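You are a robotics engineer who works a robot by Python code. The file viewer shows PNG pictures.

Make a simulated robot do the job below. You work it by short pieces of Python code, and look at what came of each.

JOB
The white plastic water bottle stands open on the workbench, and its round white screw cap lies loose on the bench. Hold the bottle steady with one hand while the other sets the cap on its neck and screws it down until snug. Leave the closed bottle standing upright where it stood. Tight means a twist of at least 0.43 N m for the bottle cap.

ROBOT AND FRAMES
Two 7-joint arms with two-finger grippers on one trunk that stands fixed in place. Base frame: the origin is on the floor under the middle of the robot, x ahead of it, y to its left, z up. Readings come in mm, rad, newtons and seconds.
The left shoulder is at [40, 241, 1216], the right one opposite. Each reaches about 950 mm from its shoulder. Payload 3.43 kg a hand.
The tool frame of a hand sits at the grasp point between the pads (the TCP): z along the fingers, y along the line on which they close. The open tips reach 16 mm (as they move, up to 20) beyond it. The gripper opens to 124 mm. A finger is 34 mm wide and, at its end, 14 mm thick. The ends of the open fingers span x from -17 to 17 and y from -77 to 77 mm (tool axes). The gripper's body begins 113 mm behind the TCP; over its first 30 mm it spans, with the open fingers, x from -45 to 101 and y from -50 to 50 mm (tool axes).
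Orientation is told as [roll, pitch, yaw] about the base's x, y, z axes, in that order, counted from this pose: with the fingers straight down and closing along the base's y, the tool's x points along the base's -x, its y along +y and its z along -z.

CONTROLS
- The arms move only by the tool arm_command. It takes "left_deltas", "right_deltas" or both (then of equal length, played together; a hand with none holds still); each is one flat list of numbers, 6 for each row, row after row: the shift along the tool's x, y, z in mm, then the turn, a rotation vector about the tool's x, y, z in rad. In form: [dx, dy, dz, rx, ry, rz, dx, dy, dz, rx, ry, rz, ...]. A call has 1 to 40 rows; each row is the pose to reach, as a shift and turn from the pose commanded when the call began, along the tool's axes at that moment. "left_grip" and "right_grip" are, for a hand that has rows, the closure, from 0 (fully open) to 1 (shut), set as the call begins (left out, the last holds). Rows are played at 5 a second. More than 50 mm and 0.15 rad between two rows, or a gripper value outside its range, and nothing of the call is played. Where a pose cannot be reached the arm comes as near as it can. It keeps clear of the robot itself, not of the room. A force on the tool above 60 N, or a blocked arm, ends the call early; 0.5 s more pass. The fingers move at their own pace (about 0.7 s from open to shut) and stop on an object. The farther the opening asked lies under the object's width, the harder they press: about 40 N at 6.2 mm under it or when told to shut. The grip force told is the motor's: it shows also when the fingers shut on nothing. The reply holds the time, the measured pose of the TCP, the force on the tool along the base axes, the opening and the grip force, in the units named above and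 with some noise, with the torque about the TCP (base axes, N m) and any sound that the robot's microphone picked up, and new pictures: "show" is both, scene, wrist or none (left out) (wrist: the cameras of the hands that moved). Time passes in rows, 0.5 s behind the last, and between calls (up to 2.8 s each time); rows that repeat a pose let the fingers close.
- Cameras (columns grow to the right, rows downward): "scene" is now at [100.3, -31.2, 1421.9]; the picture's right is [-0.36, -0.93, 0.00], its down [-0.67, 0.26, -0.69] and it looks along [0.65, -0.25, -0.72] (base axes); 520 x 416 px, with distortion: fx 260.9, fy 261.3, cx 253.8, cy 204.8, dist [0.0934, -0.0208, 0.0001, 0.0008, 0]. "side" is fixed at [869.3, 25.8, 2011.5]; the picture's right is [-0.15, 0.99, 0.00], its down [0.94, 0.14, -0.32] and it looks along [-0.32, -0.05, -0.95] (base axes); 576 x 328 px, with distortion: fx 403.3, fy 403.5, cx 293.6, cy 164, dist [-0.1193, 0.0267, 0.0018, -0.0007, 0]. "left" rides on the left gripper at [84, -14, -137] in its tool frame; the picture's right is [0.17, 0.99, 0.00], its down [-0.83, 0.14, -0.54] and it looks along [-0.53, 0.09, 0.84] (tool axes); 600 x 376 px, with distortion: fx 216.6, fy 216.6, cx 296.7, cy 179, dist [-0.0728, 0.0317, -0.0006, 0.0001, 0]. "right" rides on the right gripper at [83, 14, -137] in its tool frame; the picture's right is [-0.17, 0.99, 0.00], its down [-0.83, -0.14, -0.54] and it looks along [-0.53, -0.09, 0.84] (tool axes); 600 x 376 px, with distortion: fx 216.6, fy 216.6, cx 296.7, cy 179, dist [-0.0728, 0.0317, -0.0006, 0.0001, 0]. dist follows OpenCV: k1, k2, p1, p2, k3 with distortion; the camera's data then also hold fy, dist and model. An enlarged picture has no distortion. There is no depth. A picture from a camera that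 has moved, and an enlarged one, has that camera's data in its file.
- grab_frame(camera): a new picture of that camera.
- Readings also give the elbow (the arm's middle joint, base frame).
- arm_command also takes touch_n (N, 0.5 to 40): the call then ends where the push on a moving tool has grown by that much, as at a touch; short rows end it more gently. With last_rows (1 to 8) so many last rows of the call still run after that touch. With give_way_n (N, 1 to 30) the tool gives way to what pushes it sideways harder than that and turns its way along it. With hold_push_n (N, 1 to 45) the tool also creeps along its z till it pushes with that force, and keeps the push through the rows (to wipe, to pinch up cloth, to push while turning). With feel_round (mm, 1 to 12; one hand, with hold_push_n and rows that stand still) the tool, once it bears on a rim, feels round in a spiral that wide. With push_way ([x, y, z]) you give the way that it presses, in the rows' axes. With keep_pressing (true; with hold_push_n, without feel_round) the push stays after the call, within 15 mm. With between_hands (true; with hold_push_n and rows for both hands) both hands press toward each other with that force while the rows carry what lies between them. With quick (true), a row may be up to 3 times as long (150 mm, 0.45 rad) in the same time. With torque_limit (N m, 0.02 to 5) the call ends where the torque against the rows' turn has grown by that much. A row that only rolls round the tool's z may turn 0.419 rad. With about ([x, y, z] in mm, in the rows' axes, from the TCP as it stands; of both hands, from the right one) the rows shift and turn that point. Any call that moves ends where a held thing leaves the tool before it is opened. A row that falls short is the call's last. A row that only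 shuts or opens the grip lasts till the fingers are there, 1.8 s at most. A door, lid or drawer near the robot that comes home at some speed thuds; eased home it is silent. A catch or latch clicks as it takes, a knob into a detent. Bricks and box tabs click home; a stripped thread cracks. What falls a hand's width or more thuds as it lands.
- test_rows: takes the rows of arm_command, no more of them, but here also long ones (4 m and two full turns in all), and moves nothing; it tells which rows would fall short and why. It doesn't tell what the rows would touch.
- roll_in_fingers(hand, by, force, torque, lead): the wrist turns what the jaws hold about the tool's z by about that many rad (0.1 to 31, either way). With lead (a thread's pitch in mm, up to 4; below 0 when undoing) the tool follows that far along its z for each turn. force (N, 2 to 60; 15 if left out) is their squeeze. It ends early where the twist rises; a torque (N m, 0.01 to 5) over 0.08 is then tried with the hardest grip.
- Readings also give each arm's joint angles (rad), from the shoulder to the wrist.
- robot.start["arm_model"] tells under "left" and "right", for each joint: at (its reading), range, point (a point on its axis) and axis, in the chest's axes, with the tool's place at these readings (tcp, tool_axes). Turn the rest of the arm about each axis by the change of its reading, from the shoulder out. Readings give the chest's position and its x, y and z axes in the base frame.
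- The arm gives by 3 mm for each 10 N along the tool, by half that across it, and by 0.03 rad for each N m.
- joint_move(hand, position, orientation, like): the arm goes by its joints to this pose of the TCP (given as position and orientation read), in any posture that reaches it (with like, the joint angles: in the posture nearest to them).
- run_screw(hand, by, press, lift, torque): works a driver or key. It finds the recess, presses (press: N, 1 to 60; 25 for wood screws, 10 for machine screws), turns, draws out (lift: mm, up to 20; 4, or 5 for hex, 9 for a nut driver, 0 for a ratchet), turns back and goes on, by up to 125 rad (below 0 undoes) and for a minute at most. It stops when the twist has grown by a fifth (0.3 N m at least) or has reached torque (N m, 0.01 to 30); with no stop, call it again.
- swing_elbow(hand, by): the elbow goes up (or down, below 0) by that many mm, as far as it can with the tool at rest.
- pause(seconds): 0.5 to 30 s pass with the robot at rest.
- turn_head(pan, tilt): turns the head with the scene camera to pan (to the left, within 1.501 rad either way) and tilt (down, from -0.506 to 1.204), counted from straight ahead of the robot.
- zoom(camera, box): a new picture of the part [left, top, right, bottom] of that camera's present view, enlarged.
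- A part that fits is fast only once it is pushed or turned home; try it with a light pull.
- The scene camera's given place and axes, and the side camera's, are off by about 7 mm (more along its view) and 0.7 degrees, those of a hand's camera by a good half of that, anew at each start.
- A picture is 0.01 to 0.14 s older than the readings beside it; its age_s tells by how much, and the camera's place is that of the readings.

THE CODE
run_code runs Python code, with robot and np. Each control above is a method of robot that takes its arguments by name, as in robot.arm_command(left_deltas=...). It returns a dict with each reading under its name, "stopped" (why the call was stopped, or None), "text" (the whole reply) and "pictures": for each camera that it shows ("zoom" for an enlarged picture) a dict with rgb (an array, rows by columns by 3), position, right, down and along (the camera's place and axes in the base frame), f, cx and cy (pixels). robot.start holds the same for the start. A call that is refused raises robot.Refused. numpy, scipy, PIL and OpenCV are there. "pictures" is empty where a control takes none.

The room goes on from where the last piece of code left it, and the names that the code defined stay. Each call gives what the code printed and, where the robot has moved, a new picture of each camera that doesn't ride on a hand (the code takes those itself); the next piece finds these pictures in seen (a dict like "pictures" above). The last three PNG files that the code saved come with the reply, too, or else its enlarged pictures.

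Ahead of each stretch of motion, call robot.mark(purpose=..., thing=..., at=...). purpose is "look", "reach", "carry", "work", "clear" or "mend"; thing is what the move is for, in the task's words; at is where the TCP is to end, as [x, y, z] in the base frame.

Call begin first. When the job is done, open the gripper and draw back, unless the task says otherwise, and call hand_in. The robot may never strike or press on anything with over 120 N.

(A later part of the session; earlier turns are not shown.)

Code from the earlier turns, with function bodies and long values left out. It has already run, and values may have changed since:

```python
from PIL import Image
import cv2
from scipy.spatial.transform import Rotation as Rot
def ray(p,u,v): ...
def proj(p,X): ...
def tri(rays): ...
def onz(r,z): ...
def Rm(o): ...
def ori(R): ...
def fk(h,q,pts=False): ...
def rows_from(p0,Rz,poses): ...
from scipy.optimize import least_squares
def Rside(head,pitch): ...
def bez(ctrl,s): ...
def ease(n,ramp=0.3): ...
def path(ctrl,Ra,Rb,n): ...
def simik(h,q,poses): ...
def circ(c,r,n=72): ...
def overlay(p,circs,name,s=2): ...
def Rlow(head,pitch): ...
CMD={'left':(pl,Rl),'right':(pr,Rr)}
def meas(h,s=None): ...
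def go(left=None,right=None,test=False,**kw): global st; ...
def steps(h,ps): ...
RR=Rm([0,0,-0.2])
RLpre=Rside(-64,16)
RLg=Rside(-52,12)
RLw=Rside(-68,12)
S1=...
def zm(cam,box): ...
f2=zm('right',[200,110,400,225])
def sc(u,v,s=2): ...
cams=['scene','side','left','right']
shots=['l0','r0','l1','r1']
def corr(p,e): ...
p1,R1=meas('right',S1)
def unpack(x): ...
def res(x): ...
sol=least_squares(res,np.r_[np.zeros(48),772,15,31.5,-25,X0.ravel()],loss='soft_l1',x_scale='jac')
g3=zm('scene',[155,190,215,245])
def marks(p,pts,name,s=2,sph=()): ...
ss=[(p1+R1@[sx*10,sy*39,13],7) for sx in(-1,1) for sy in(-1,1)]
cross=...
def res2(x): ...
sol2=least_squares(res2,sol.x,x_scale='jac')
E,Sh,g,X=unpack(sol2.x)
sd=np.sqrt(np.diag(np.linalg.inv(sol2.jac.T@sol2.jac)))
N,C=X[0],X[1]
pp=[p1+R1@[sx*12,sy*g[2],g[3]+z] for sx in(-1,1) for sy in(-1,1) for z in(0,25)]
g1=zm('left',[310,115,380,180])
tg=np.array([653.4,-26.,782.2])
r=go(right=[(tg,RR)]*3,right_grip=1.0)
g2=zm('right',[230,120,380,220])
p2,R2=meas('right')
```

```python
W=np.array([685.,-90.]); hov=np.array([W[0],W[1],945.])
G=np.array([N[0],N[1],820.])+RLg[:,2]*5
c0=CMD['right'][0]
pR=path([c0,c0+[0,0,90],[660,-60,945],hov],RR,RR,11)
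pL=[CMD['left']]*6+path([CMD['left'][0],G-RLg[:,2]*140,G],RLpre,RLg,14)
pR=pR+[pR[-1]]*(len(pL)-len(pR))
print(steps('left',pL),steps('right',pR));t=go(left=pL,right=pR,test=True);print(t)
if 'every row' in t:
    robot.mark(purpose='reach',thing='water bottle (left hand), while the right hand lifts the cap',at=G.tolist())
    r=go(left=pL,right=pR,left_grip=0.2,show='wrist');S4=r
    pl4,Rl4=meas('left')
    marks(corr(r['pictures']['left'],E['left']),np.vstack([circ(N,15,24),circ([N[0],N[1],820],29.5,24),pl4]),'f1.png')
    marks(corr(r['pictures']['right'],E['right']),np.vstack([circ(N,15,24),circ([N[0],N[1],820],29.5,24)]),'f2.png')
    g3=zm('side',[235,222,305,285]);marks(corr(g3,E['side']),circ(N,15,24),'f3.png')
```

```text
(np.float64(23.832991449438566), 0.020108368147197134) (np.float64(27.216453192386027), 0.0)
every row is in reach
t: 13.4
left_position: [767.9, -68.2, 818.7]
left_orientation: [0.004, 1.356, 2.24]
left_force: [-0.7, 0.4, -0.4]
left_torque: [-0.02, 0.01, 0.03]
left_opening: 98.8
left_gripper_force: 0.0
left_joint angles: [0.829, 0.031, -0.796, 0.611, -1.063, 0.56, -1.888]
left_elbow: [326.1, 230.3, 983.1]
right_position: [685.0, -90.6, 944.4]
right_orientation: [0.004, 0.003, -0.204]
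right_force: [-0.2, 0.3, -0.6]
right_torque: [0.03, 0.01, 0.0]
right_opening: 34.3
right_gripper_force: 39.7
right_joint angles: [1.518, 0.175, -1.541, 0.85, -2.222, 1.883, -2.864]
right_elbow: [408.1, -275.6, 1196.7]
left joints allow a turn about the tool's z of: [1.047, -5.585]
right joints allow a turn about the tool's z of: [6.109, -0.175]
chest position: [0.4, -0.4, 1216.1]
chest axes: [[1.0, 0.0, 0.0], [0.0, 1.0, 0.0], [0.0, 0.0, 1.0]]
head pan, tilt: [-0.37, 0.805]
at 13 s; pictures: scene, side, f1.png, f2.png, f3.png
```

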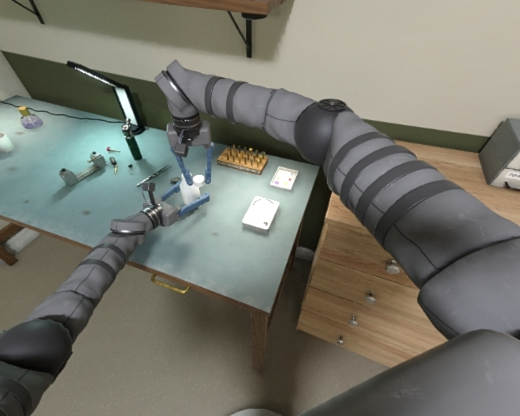

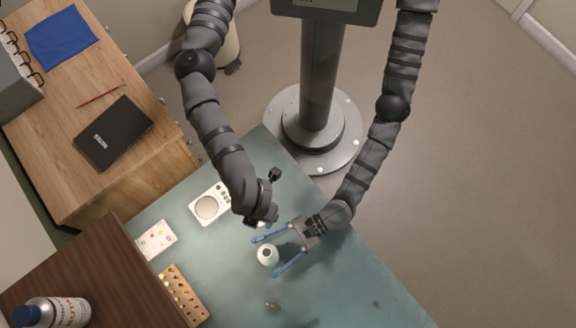

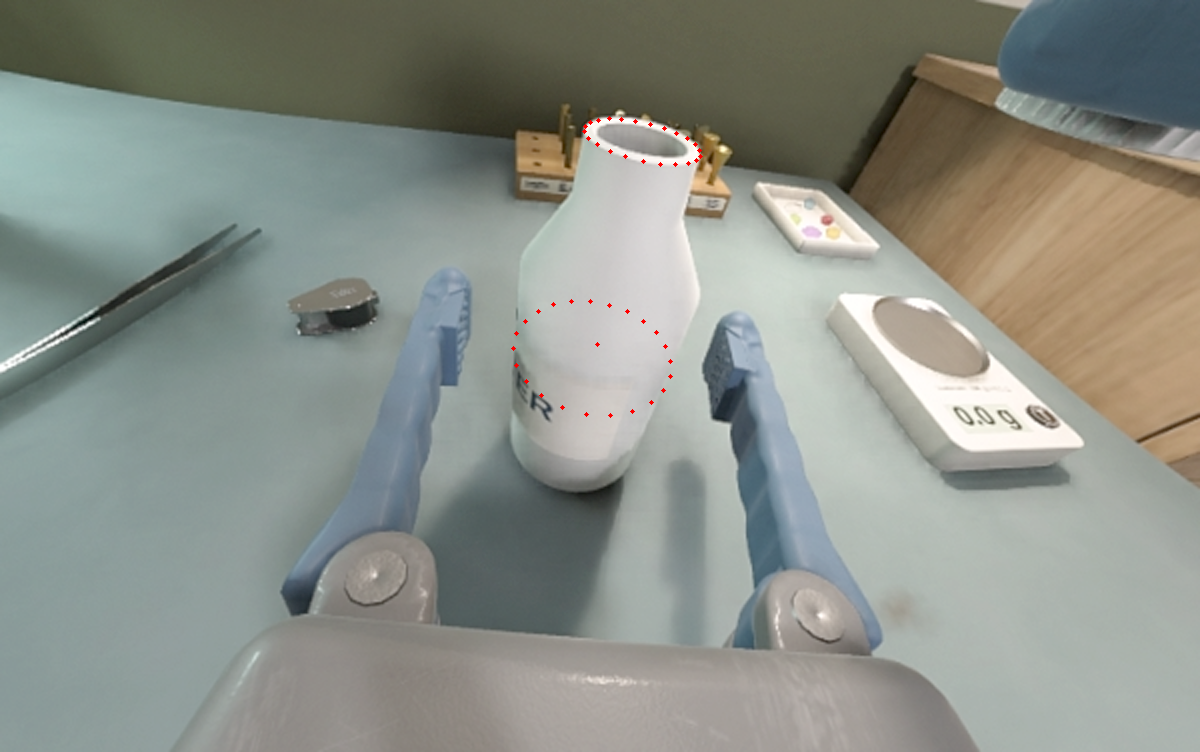

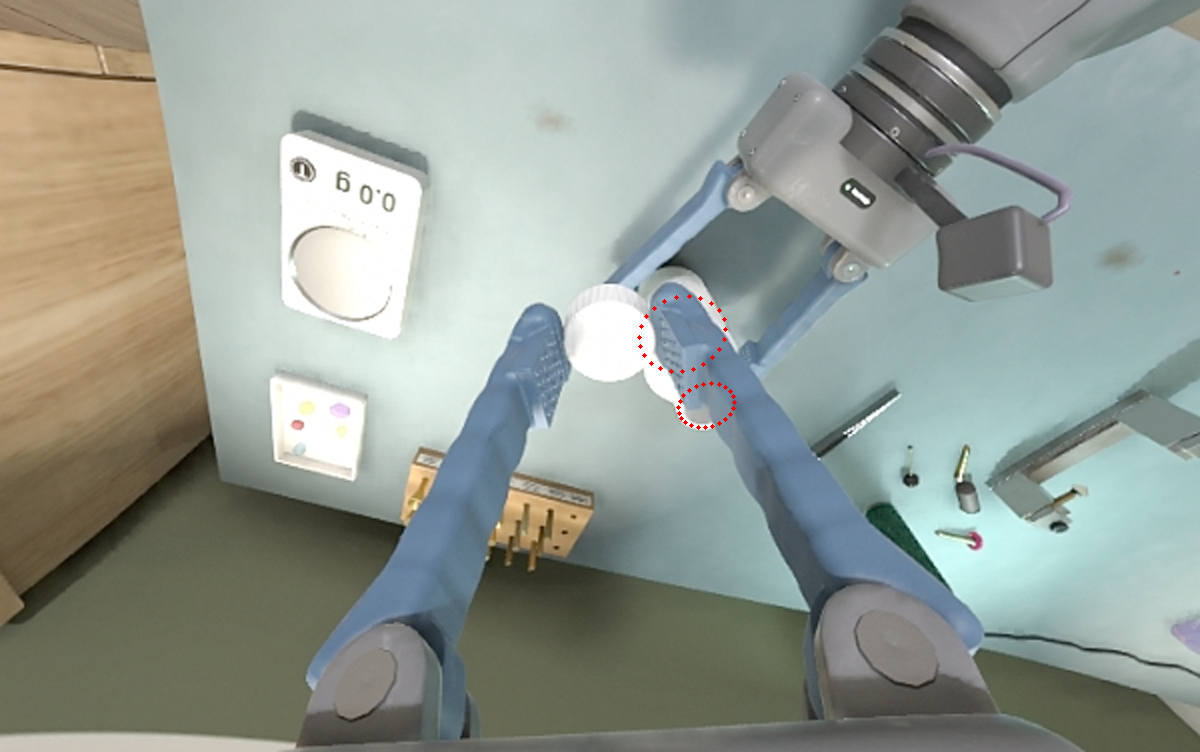

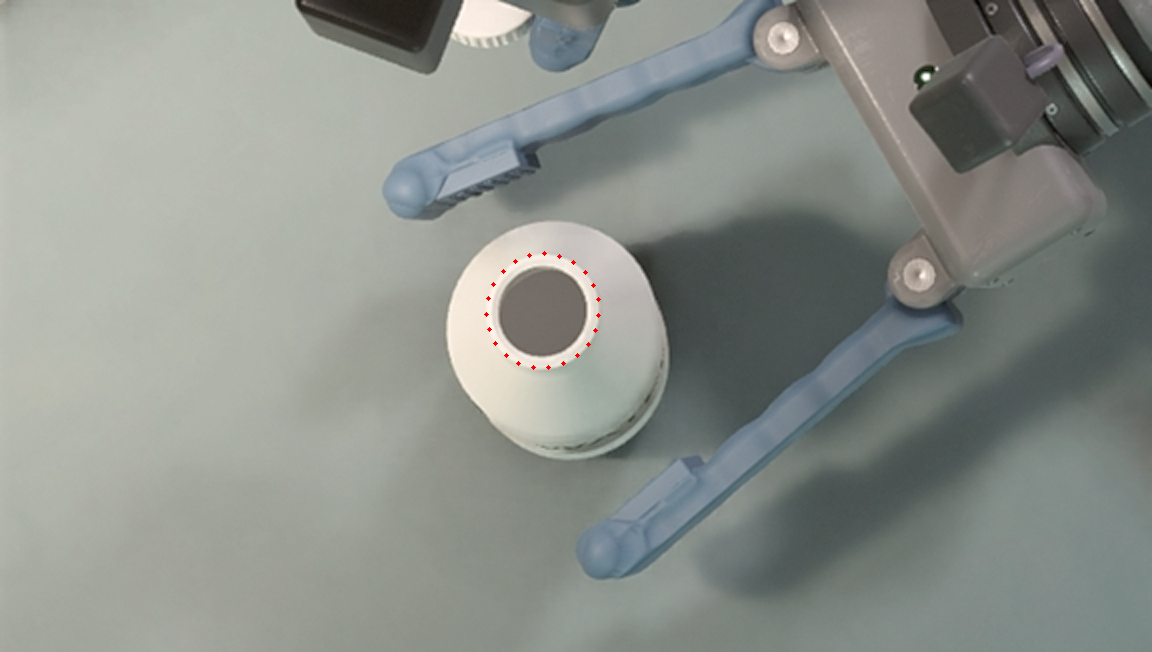

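```python
CMD['left']=(np.array([768.,-68.,818.8]),RLg)
robot.mark(purpose='reach',thing='water bottle',at=G.tolist())
r=go(left=[(G,RLg)]*4,left_grip=0.572,show='wrist');S5=r
pl4,Rl4=meas('left')
marks(corr(r['pictures']['left'],E['left']),np.vstack([circ(N,15,24),circ([N[0],N[1],820],29.5,24),pl4]),'f1.png')
g3=zm('side',[235,222,305,285]);marks(corr(g3,E['side']),circ(N,15,24),'f3.png')
```

```text
t: 14.4
left_position: [767.9, -64.5, 819.7]
left_orientation: [-0.006, 1.362, 2.231]
left_force: [-0.5, -0.8, 0.0]
left_mean force: [-0.33, -0.47, 0.07]
left_torque: [-0.03, -0.03, 0.01]
left_opening: 54.0
left_gripper_force: 3.7
left_joint angles: [0.829, 0.03, -0.789, 0.604, -1.061, 0.567, -1.902]
left_elbow: [326.1, 230.3, 983.1]
right_position: [685.0, -90.7, 944.4]
right_orientation: [0.004, 0.003, -0.204]
right_force: [0.2, -1.2, -0.3]
right_mean force: [0.09, -0.07, -0.15]
right_torque: [-0.01, -0.03, 0.01]
right_opening: 34.3
right_gripper_force: 39.9
right_joint angles: [1.518, 0.175, -1.541, 0.85, -2.222, 1.883, -2.864]
right_elbow: [408.1, -275.6, 1196.7]
left joints allow a turn about the tool's z of: [1.047, -5.585]
chest position: [0.4, -0.3, 1216.1]
chest axes: [[1.0, 0.0, 0.0], [0.0, 1.0, 0.0], [0.0, 0.0, 1.0]]
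head pan, tilt: [-0.37, 0.805]
at 14 s; pictures: scene, side, f1.png, f3.png
```

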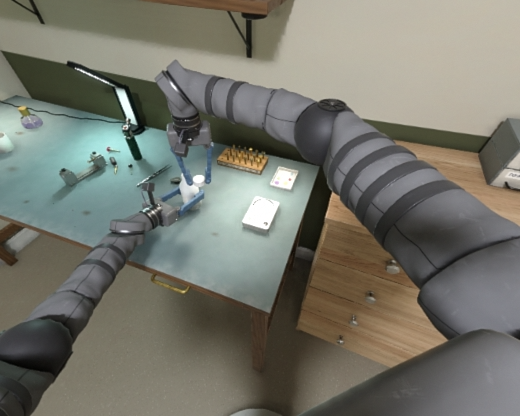

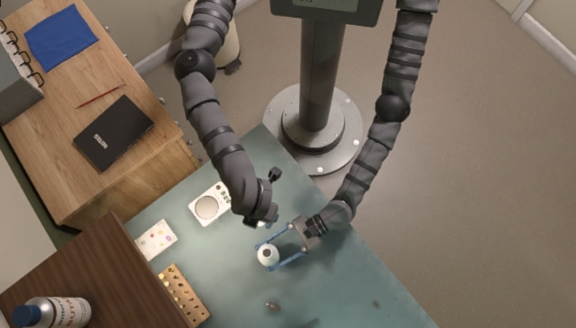

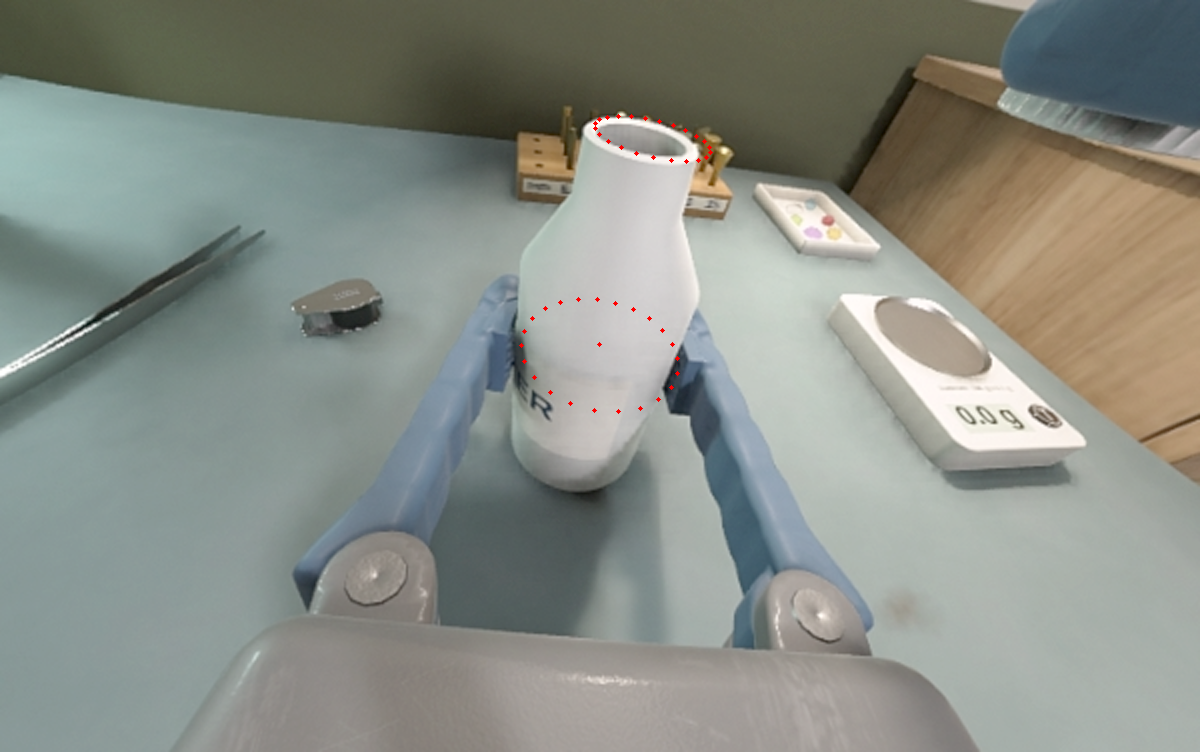

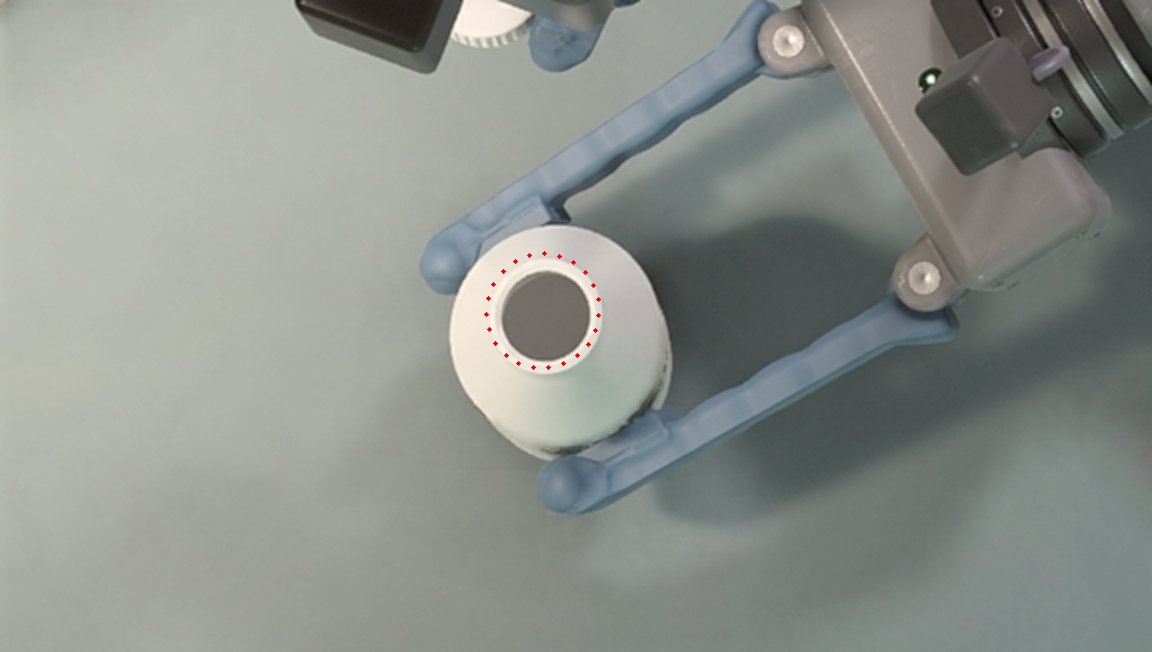

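```python
Gw=np.array([W[0],W[1],820.])+RLw[:,2]*5
pL=[(G,RLg)]*3+path([G,G+[0,0,12],Gw+[0,0,12],Gw],RLg,RLw,10)
t=go(left=pL,test=True);print(t,steps('left',pL))
if 'every row' in t:
    robot.mark(purpose='carry',thing='water bottle, into reach under the cap',at=Gw.tolist())
    r=go(left=pL,left_grip=0.618,show='wrist');S6=r
    pl6,Rl6=meas('left')
    Nw=np.array([W[0],W[1],N[2]])
    marks(corr(r['pictures']['left'],E['left']),np.vstack([circ(Nw,15,24),circ([W[0],W[1],820],29.5,24),pl6]),'f1.png')
    g2=zm('right',[230,100,380,220]);p2,R2=meas('right')
    marks(corr(g2,E['right']),np.vstack([circ(p2+R2@[0,0,6.8],17.3,24),circ(Nw,15,24),circ(Nw-[0,0,46],29.5,36)]),'f2.png')
    g3=zm('scene',[170,165,235,235]);marks(corr(g3,E['scene']),np.vstack([circ(p2+R2@[0,0,6.8],17.3,24),circ(Nw,15,24)]),'f3.png')
```

```text
every row is in reach (np.float64(16.12506667693652), 0.03551159924052395)
t: 17.6
left_position: [688.2, -93.4, 818.4]
left_orientation: [0.013, 1.361, 1.969]
left_force: [-0.4, -0.4, -1.3]
left_torque: [-0.02, 0.01, -0.02]
left_opening: 53.9
left_gripper_force: 37.6
left_joint angles: [0.78, 0.145, -0.93, 0.827, -1.114, 0.75, -1.868]
left_elbow: [311.1, 270.0, 966.1]
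right_position: [685.1, -90.7, 944.3]
right_orientation: [0.004, 0.003, -0.204]
right_force: [0.5, 0.0, -0.9]
right_torque: [0.01, 0.04, 0.02]
right_opening: 34.3
right_gripper_force: 39.6
right_joint angles: [1.518, 0.175, -1.541, 0.85, -2.222, 1.883, -2.864]
right_elbow: [408.1, -275.6, 1196.7]
left joints allow a turn about the tool's z of: [1.047, -5.76]
chest position: [0.5, -0.4, 1216.1]
chest axes: [[1.0, 0.0, -0.0001], [0.0, 1.0, 0.0001], [0.0001, -0.0001, 1.0]]
head pan, tilt: [-0.37, 0.805]
at 18 s; pictures: scene, side, f1.png, f2.png, f3.png
```

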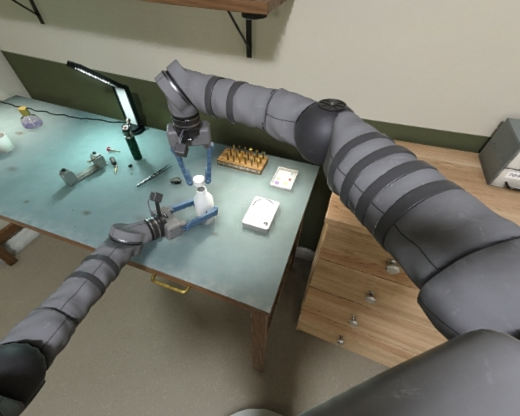

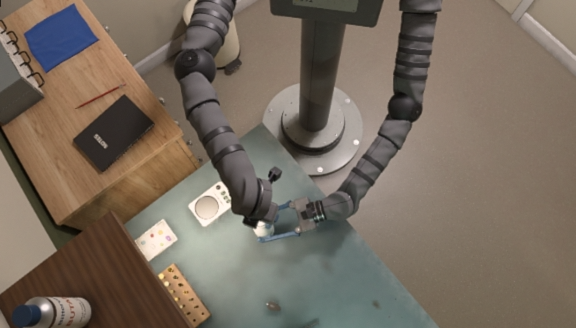

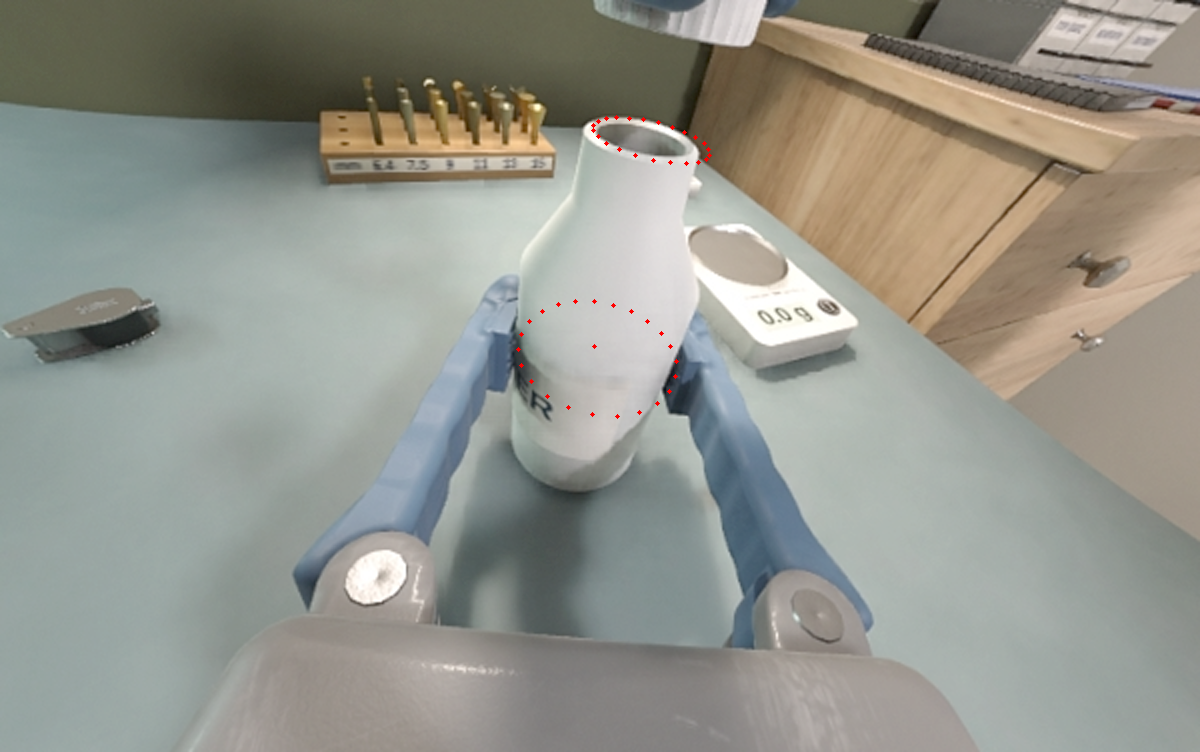

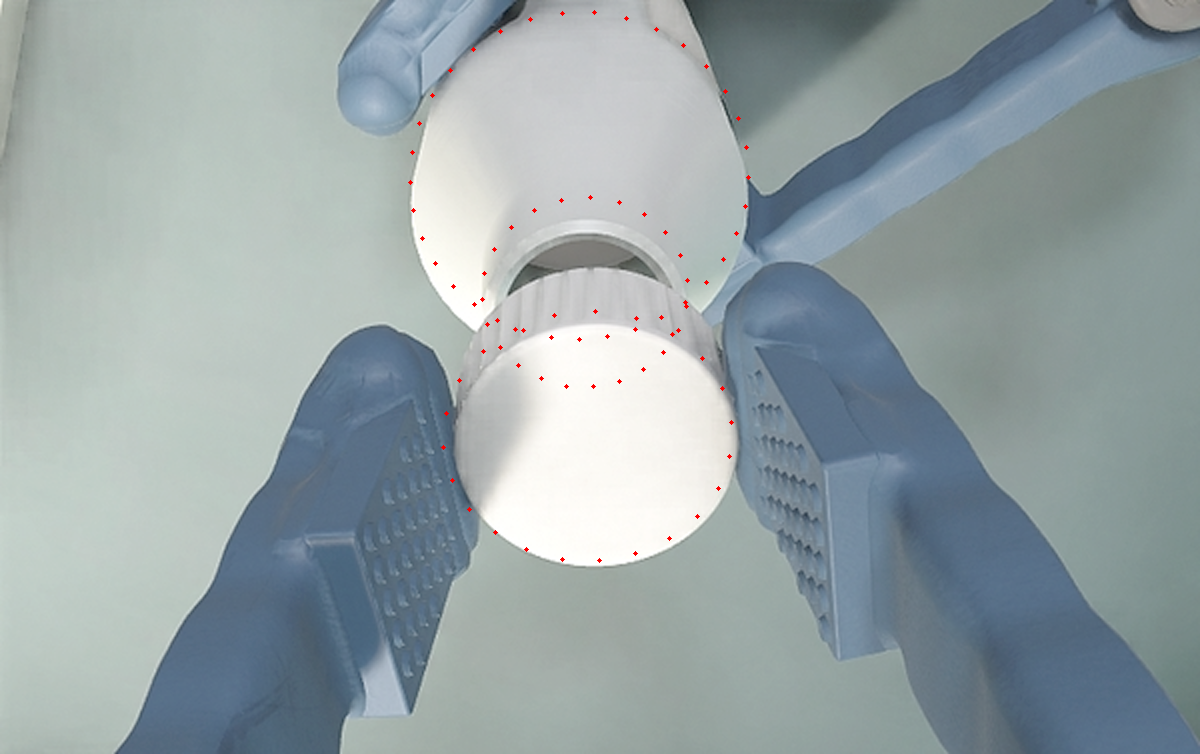

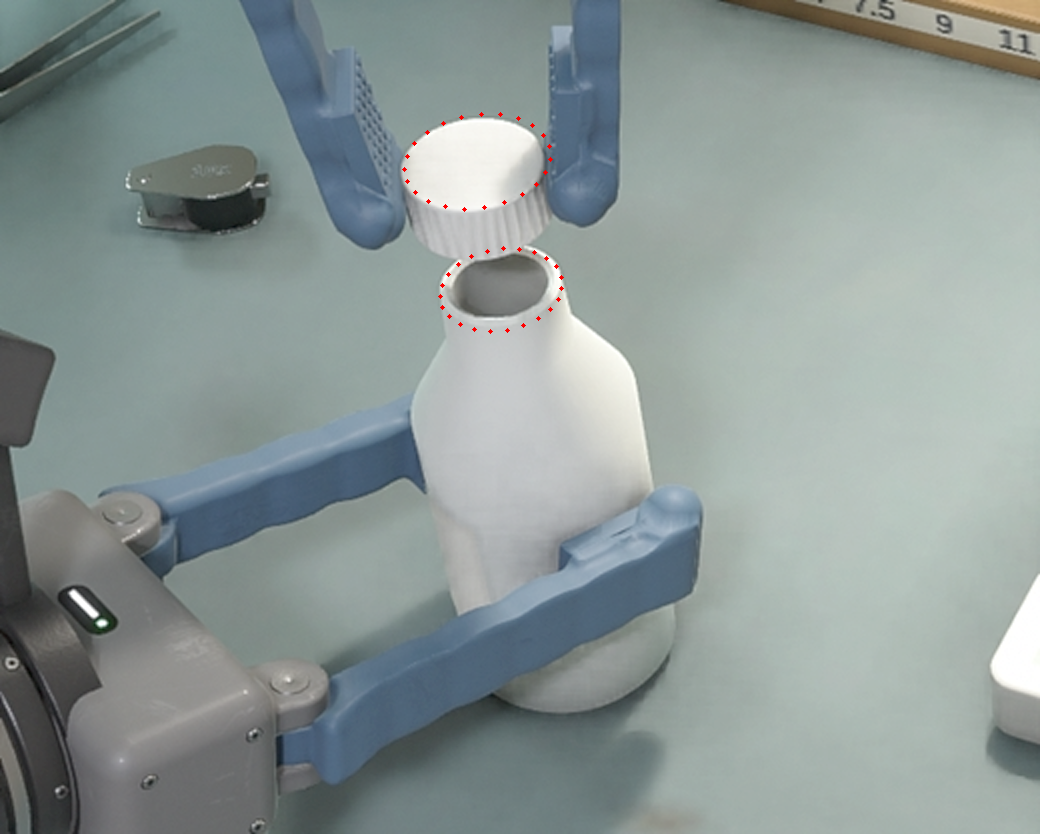

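```python
h1=zm('left',[270,0,400,115]); h2=zm('right',[270,115,340,195]); h3=zm('scene',[183,172,219,202])
Cb=p2+R2@[0,0,22.4];Ct=p2+R2@[0,0,6.8]
H1,H2,H3=corr(h1,E['left']),corr(h2,E['right']),corr(h3,E['scene'])
for nme,p in (('f1',h1),('f2',h2),('f3',h3)):
    im=cv2.resize(p['rgb'],None,fx=2,fy=2,interpolation=cv2.INTER_CUBIC)
    Image.fromarray((255*(im/255.)**2).astype(np.uint8)).save(nme+'.png')
```

```text
at 18 s; pictures: f1.png, f2.png, f3.png
```

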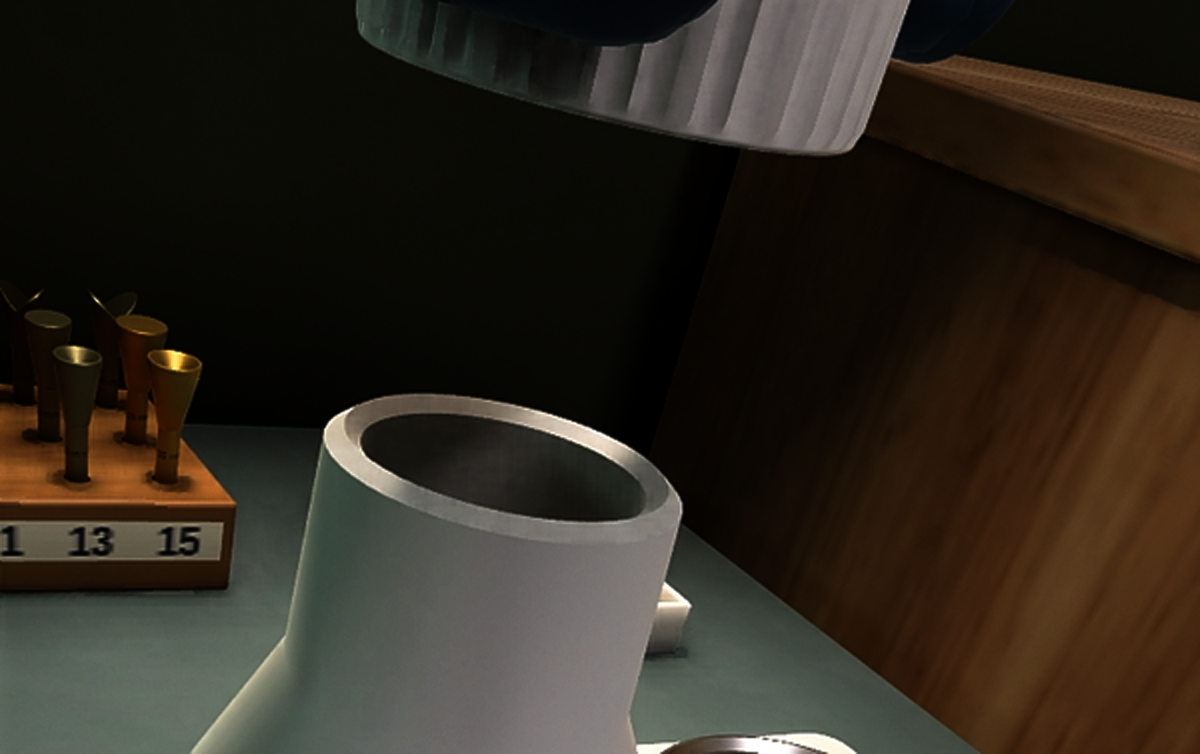

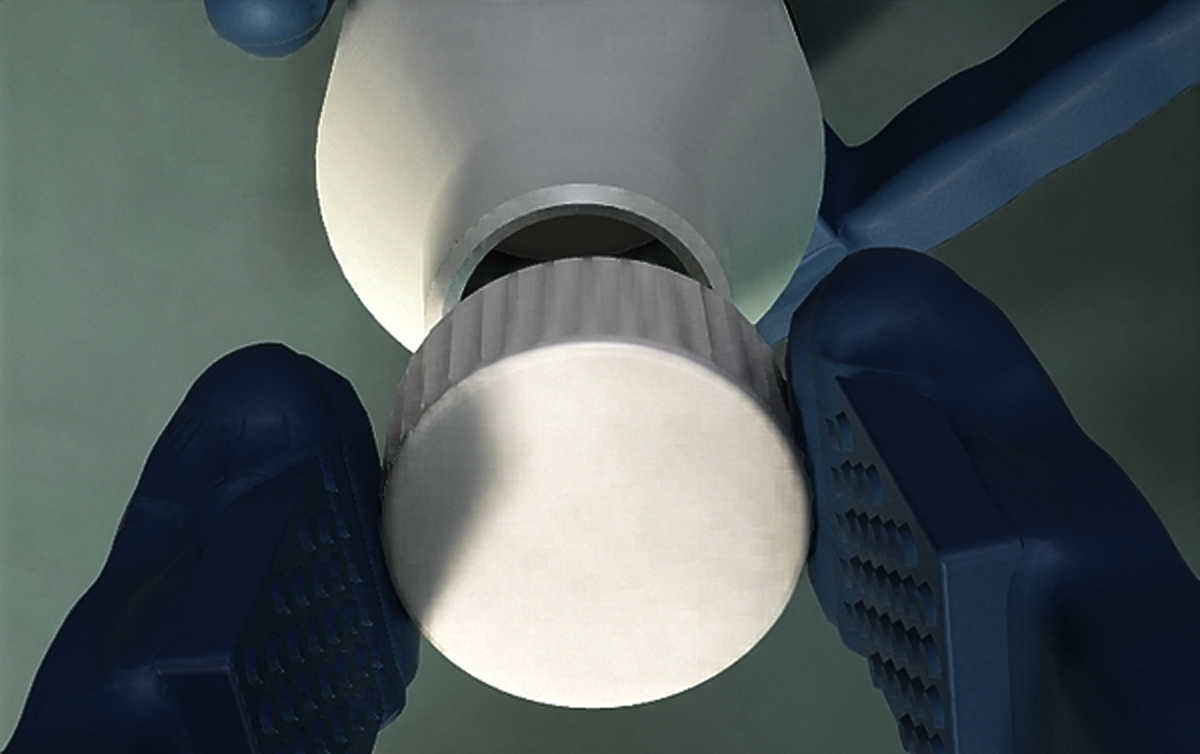

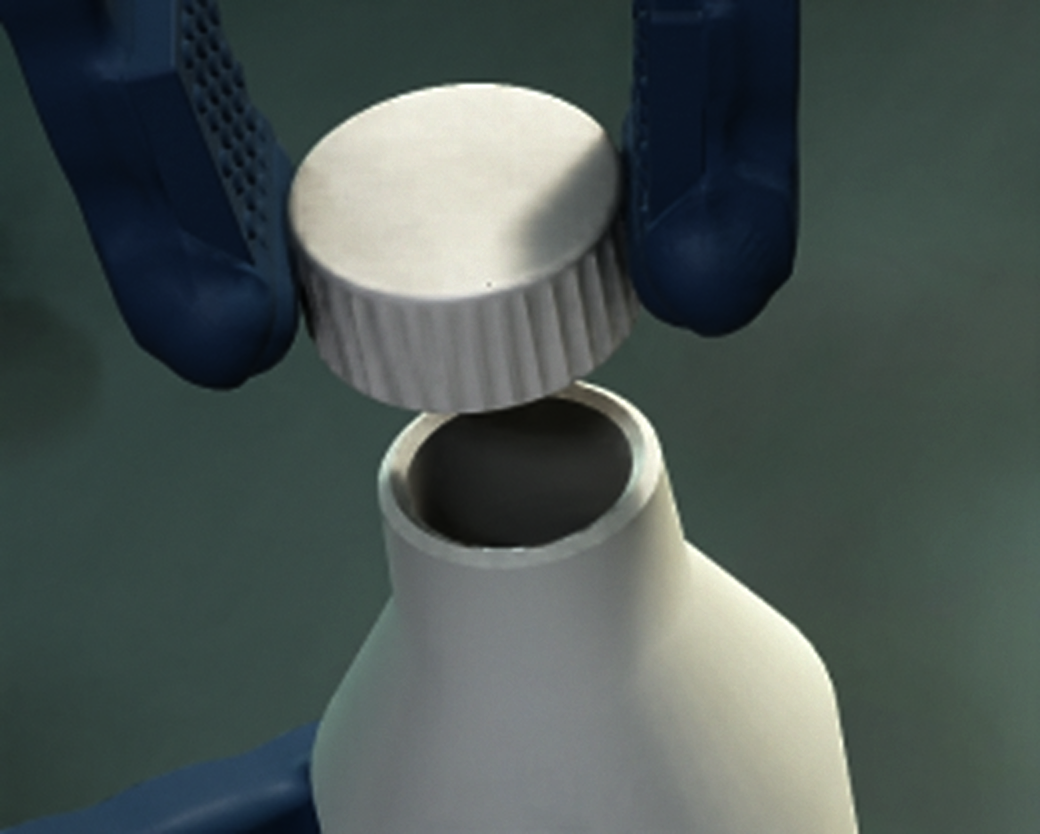

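```python
def dcirc(p,c_,r_,uv):
    Q=proj(p,circ(c_,r_,721));dd=Q-uv;i=np.argmin((dd**2).sum(1));t=Q[(i+1)%720]-Q[i-1 if i else 719];t/=np.linalg.norm(t)
    return dd[i,0]*t[1]-dd[i,1]*t[0]
def dsil(p,c_,r_,uv,ax=(0,0,1.)):
    o,dd=ray(p,*uv);n=np.cross(dd,ax);n/=np.linalg.norm(n)
    return (abs((c_-o)@n)-r_)*p['f']/((c_-o)@p['along'])
ED=[(0,'n',[(500,534),(600,544),(660,535)]),(0,'ns',[(324,437),(287,630),(682,515),(630,712)]),
    (0,'cb',[(420,66),(520,100),(720,146),(800,155)]),(0,'cs',[(866,125),(908,5),(356,12)]),
    (1,'n',[(580,183),(500,204),(660,202),(440,265),(715,260)]),(1,'cb',[(592,257),(460,303),(710,289),(415,355),(770,347)]),(1,'ct',[(597,709),(383,520),(811,520),(420,630)]),
    (1,'b',[(316,165),(826,160),(350,290),(415,352),(757,324),(805,252)]),
    (2,'ct',[(480,83),(289,205),(621,178)]),(2,'cb',[(455,413),(318,350),(575,381),(638,305)]),(2,'n',[(379,485),(663,455),(505,568),(590,381)]),(2,'ns',[(393,592),(685,538)])]
def res3(x):
    cb=x[:3];nn=x[3:6];rc_,rn_,hc,hb,rb=x[6:11];r=list(x[11:20]/1.5)+[(rc_-17.2)/.2,(hc-15.3)/.5,(hb-45)/3,(rb-29.5)/.5]
    HH=[corr(p,np.r_[x[11+3*i:14+3*i],0,0,0]) for i,p in enumerate((H1,H2,H3))]
    for i,k,pts in ED:
        for uv in pts:
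            uv=np.array(sc(*uv));p=HH[i]
            r.append({'n':lambda:dcirc(p,nn,rn_,uv),'ns':lambda:dsil(p,nn,rn_,uv),'cb':lambda:dcirc(p,cb,rc_-.2,uv),'cs':lambda:dsil(p,cb,rc_,uv),'ct':lambda:dcirc(p,cb+[0,0,hc],rc_-.2,uv),'b':lambda:dcirc(p,nn-[0,0,hb],rb,uv)/2}[k]())
    return np.array(r)
s3=least_squares(res3,np.r_[Cb,Nw+[2,0,0],17.2,14.7,15.3,45,29.5,np.zeros(9)],loss='soft_l1',diff_step=None)
x=s3.x;print(x,'\noffset',x[3:6]-x[:3],s3.fun)
for i,p in enumerate((H1,H2,H3)):
    marks(corr(p,np.r_[x[11+3*i:14+3*i],0,0,0]),np.vstack([circ(x[:3],x[6]-.2,48),circ(x[:3]+[0,0,x[8]],x[6]-.2,48),circ(x[3:6],x[7],48)]),'f%d.png'%(i+1))
```

```text
[686.4  -89.64 920.46 687.55 -90.73 895.58  17.25  15.13  15.45  42.7   29.35   0.11  -0.86  -0.51   0.21  -1.08   1.23   0.09  -0.33  -0.25] 
offset [  1.16  -1.09 -24.88] [ 0.08 -0.57 -0.34  0.14 -0.72  0.82  0.06 -0.22 -0.17  0.23  0.31 -0.77 -0.29  0.34 -0.46 -0.76 -1.94  3.27 -1.66  5.04 -0.44  0.46  0.63 -0.19  0.4   0.24
  0.33  0.35 -0.02  0.7  -0.83 -1.27 -0.12  0.14  0.07  0.2   1.15  0.66  0.09 -0.54  0.07 -0.71 -0.29  0.72 -0.23  0.37 -0.05 -0.13 -1.62 -0.24 -0.51 -0.05
 -0.57 -1.17 -0.85 -0.22  0.55 -0.54  3.15  2.88]
at 18 s; pictures: f1.png, f2.png, f3.png
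```

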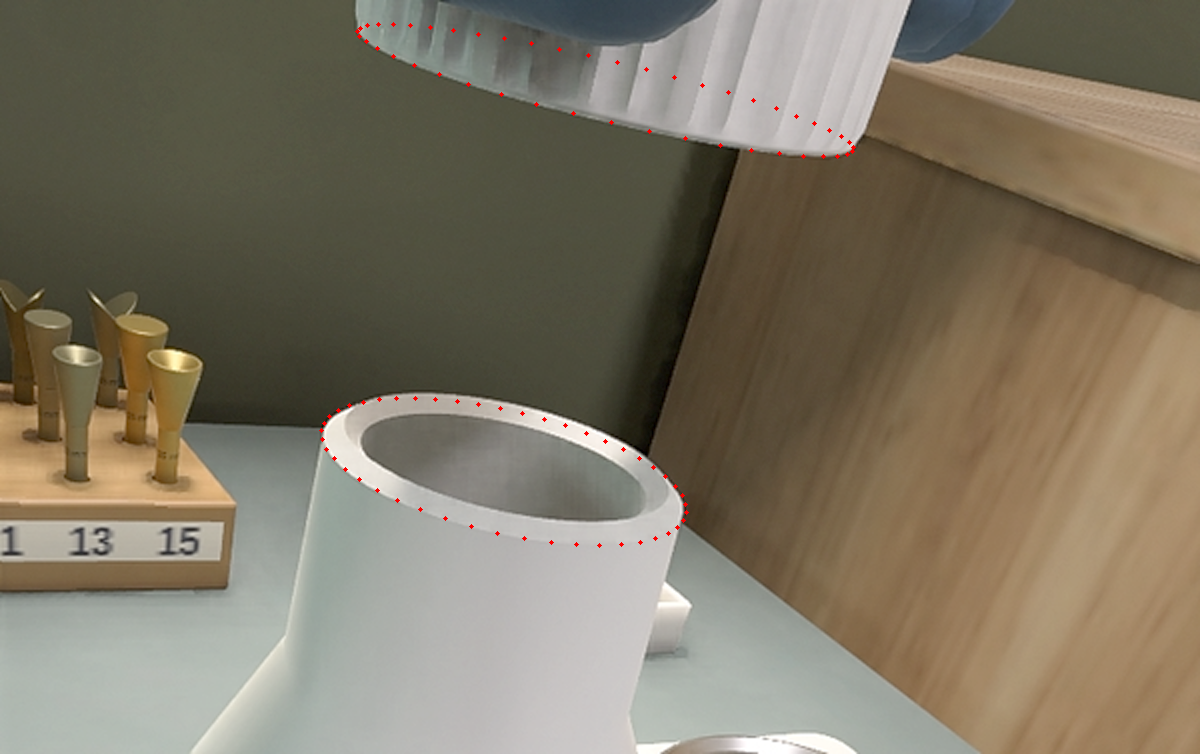

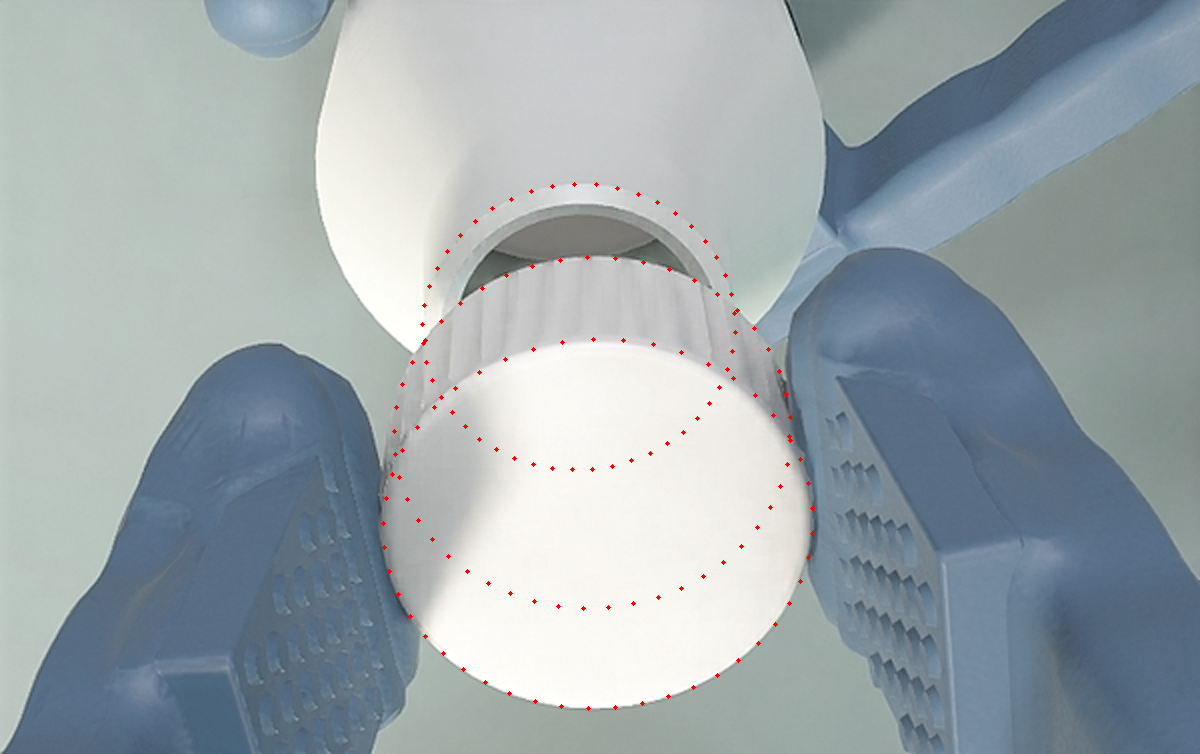

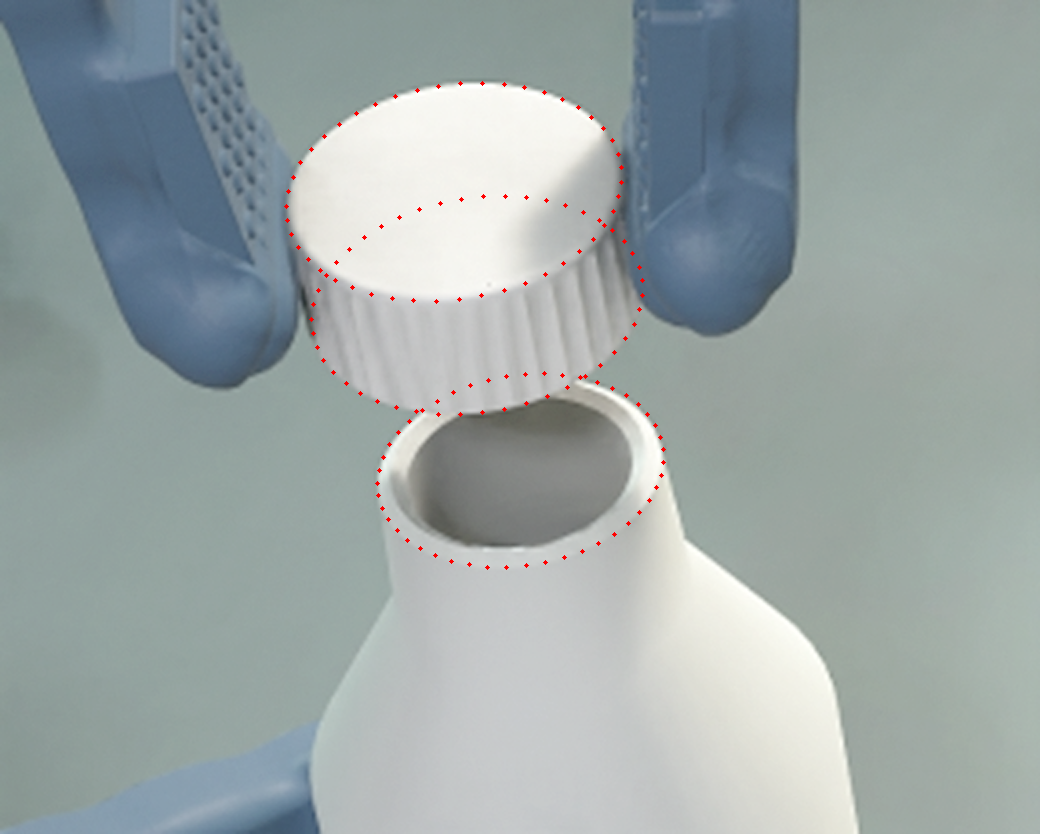

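```python
c0=CMD['right'][0];tg=c0+[1.1,-1.0,-21.5]
robot.mark(purpose='carry',thing='bottle cap onto the neck',at=(tg-[0,0,10]).tolist())
r=go(right=path([c0,c0+[1.1,-1,-8],tg],RR,RR,4));S7=r
k1=zm('left',[270,0,400,115]); k2=zm('right',[270,115,340,195]); k3=zm('scene',[183,172,219,202])
dR=meas('right')[0]-meas('right',S6)[0];print(dR,k2['position']-h2['position'],k1['position']-h1['position'])
cb=np.r_[x[3:5],x[2]-21.5]
for i,(p,cm) in enumerate(((k1,'left'),(k2,'right'),(k3,'scene'))):
    marks(corr(corr(p,E[cm]),np.r_[x[11+3*i:14+3*i],0,0,0]),np.vstack([circ(cb,x[6]-.2,48),circ(cb+[0,0,x[8]],x[6]-.2,48),circ(x[3:6],x[7],48),circ(x[3:6]-[0,0,x[9]],x[10],48)]),'f%d.png'%(i+1))
```

```text
t: 18.9
left_position: [688.3, -93.3, 818.6]
left_orientation: [0.011, 1.361, 1.969]
left_force: [0.7, 0.6, -1.5]
left_torque: [-0.01, -0.01, 0.01]
left_opening: 53.9
left_gripper_force: 37.6
left_joint angles: [0.782, 0.145, -0.93, 0.826, -1.114, 0.75, -1.866]
left_elbow: [311.1, 270.0, 966.1]
right_position: [684.1, -91.2, 924.1]
right_orientation: [0.004, 0.001, -0.204]
right_force: [0.2, 0.5, 0.2]
right_torque: [0.02, 0.01, -0.02]
right_opening: 34.3
right_gripper_force: 40.2
right_joint angles: [1.487, 0.173, -1.543, 0.845, -2.224, 1.847, -2.85]
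right_elbow: [405.1, -276.6, 1185.9]
right joints allow a turn about the tool's z of: [6.109, -0.175]
chest position: [0.5, -0.3, 1216.1]
chest axes: [[1.0, 0.0, 0.0], [0.0, 1.0, 0.0], [0.0, 0.0, 1.0]]
head pan, tilt: [-0.37, 0.805]
[ -1.   -0.5 -20.2] [ -0.8  -1.4 -20.1] [0.1 0.1 0.2]
at 19 s; pictures: scene, side, f1.png, f2.png, f3.png
```

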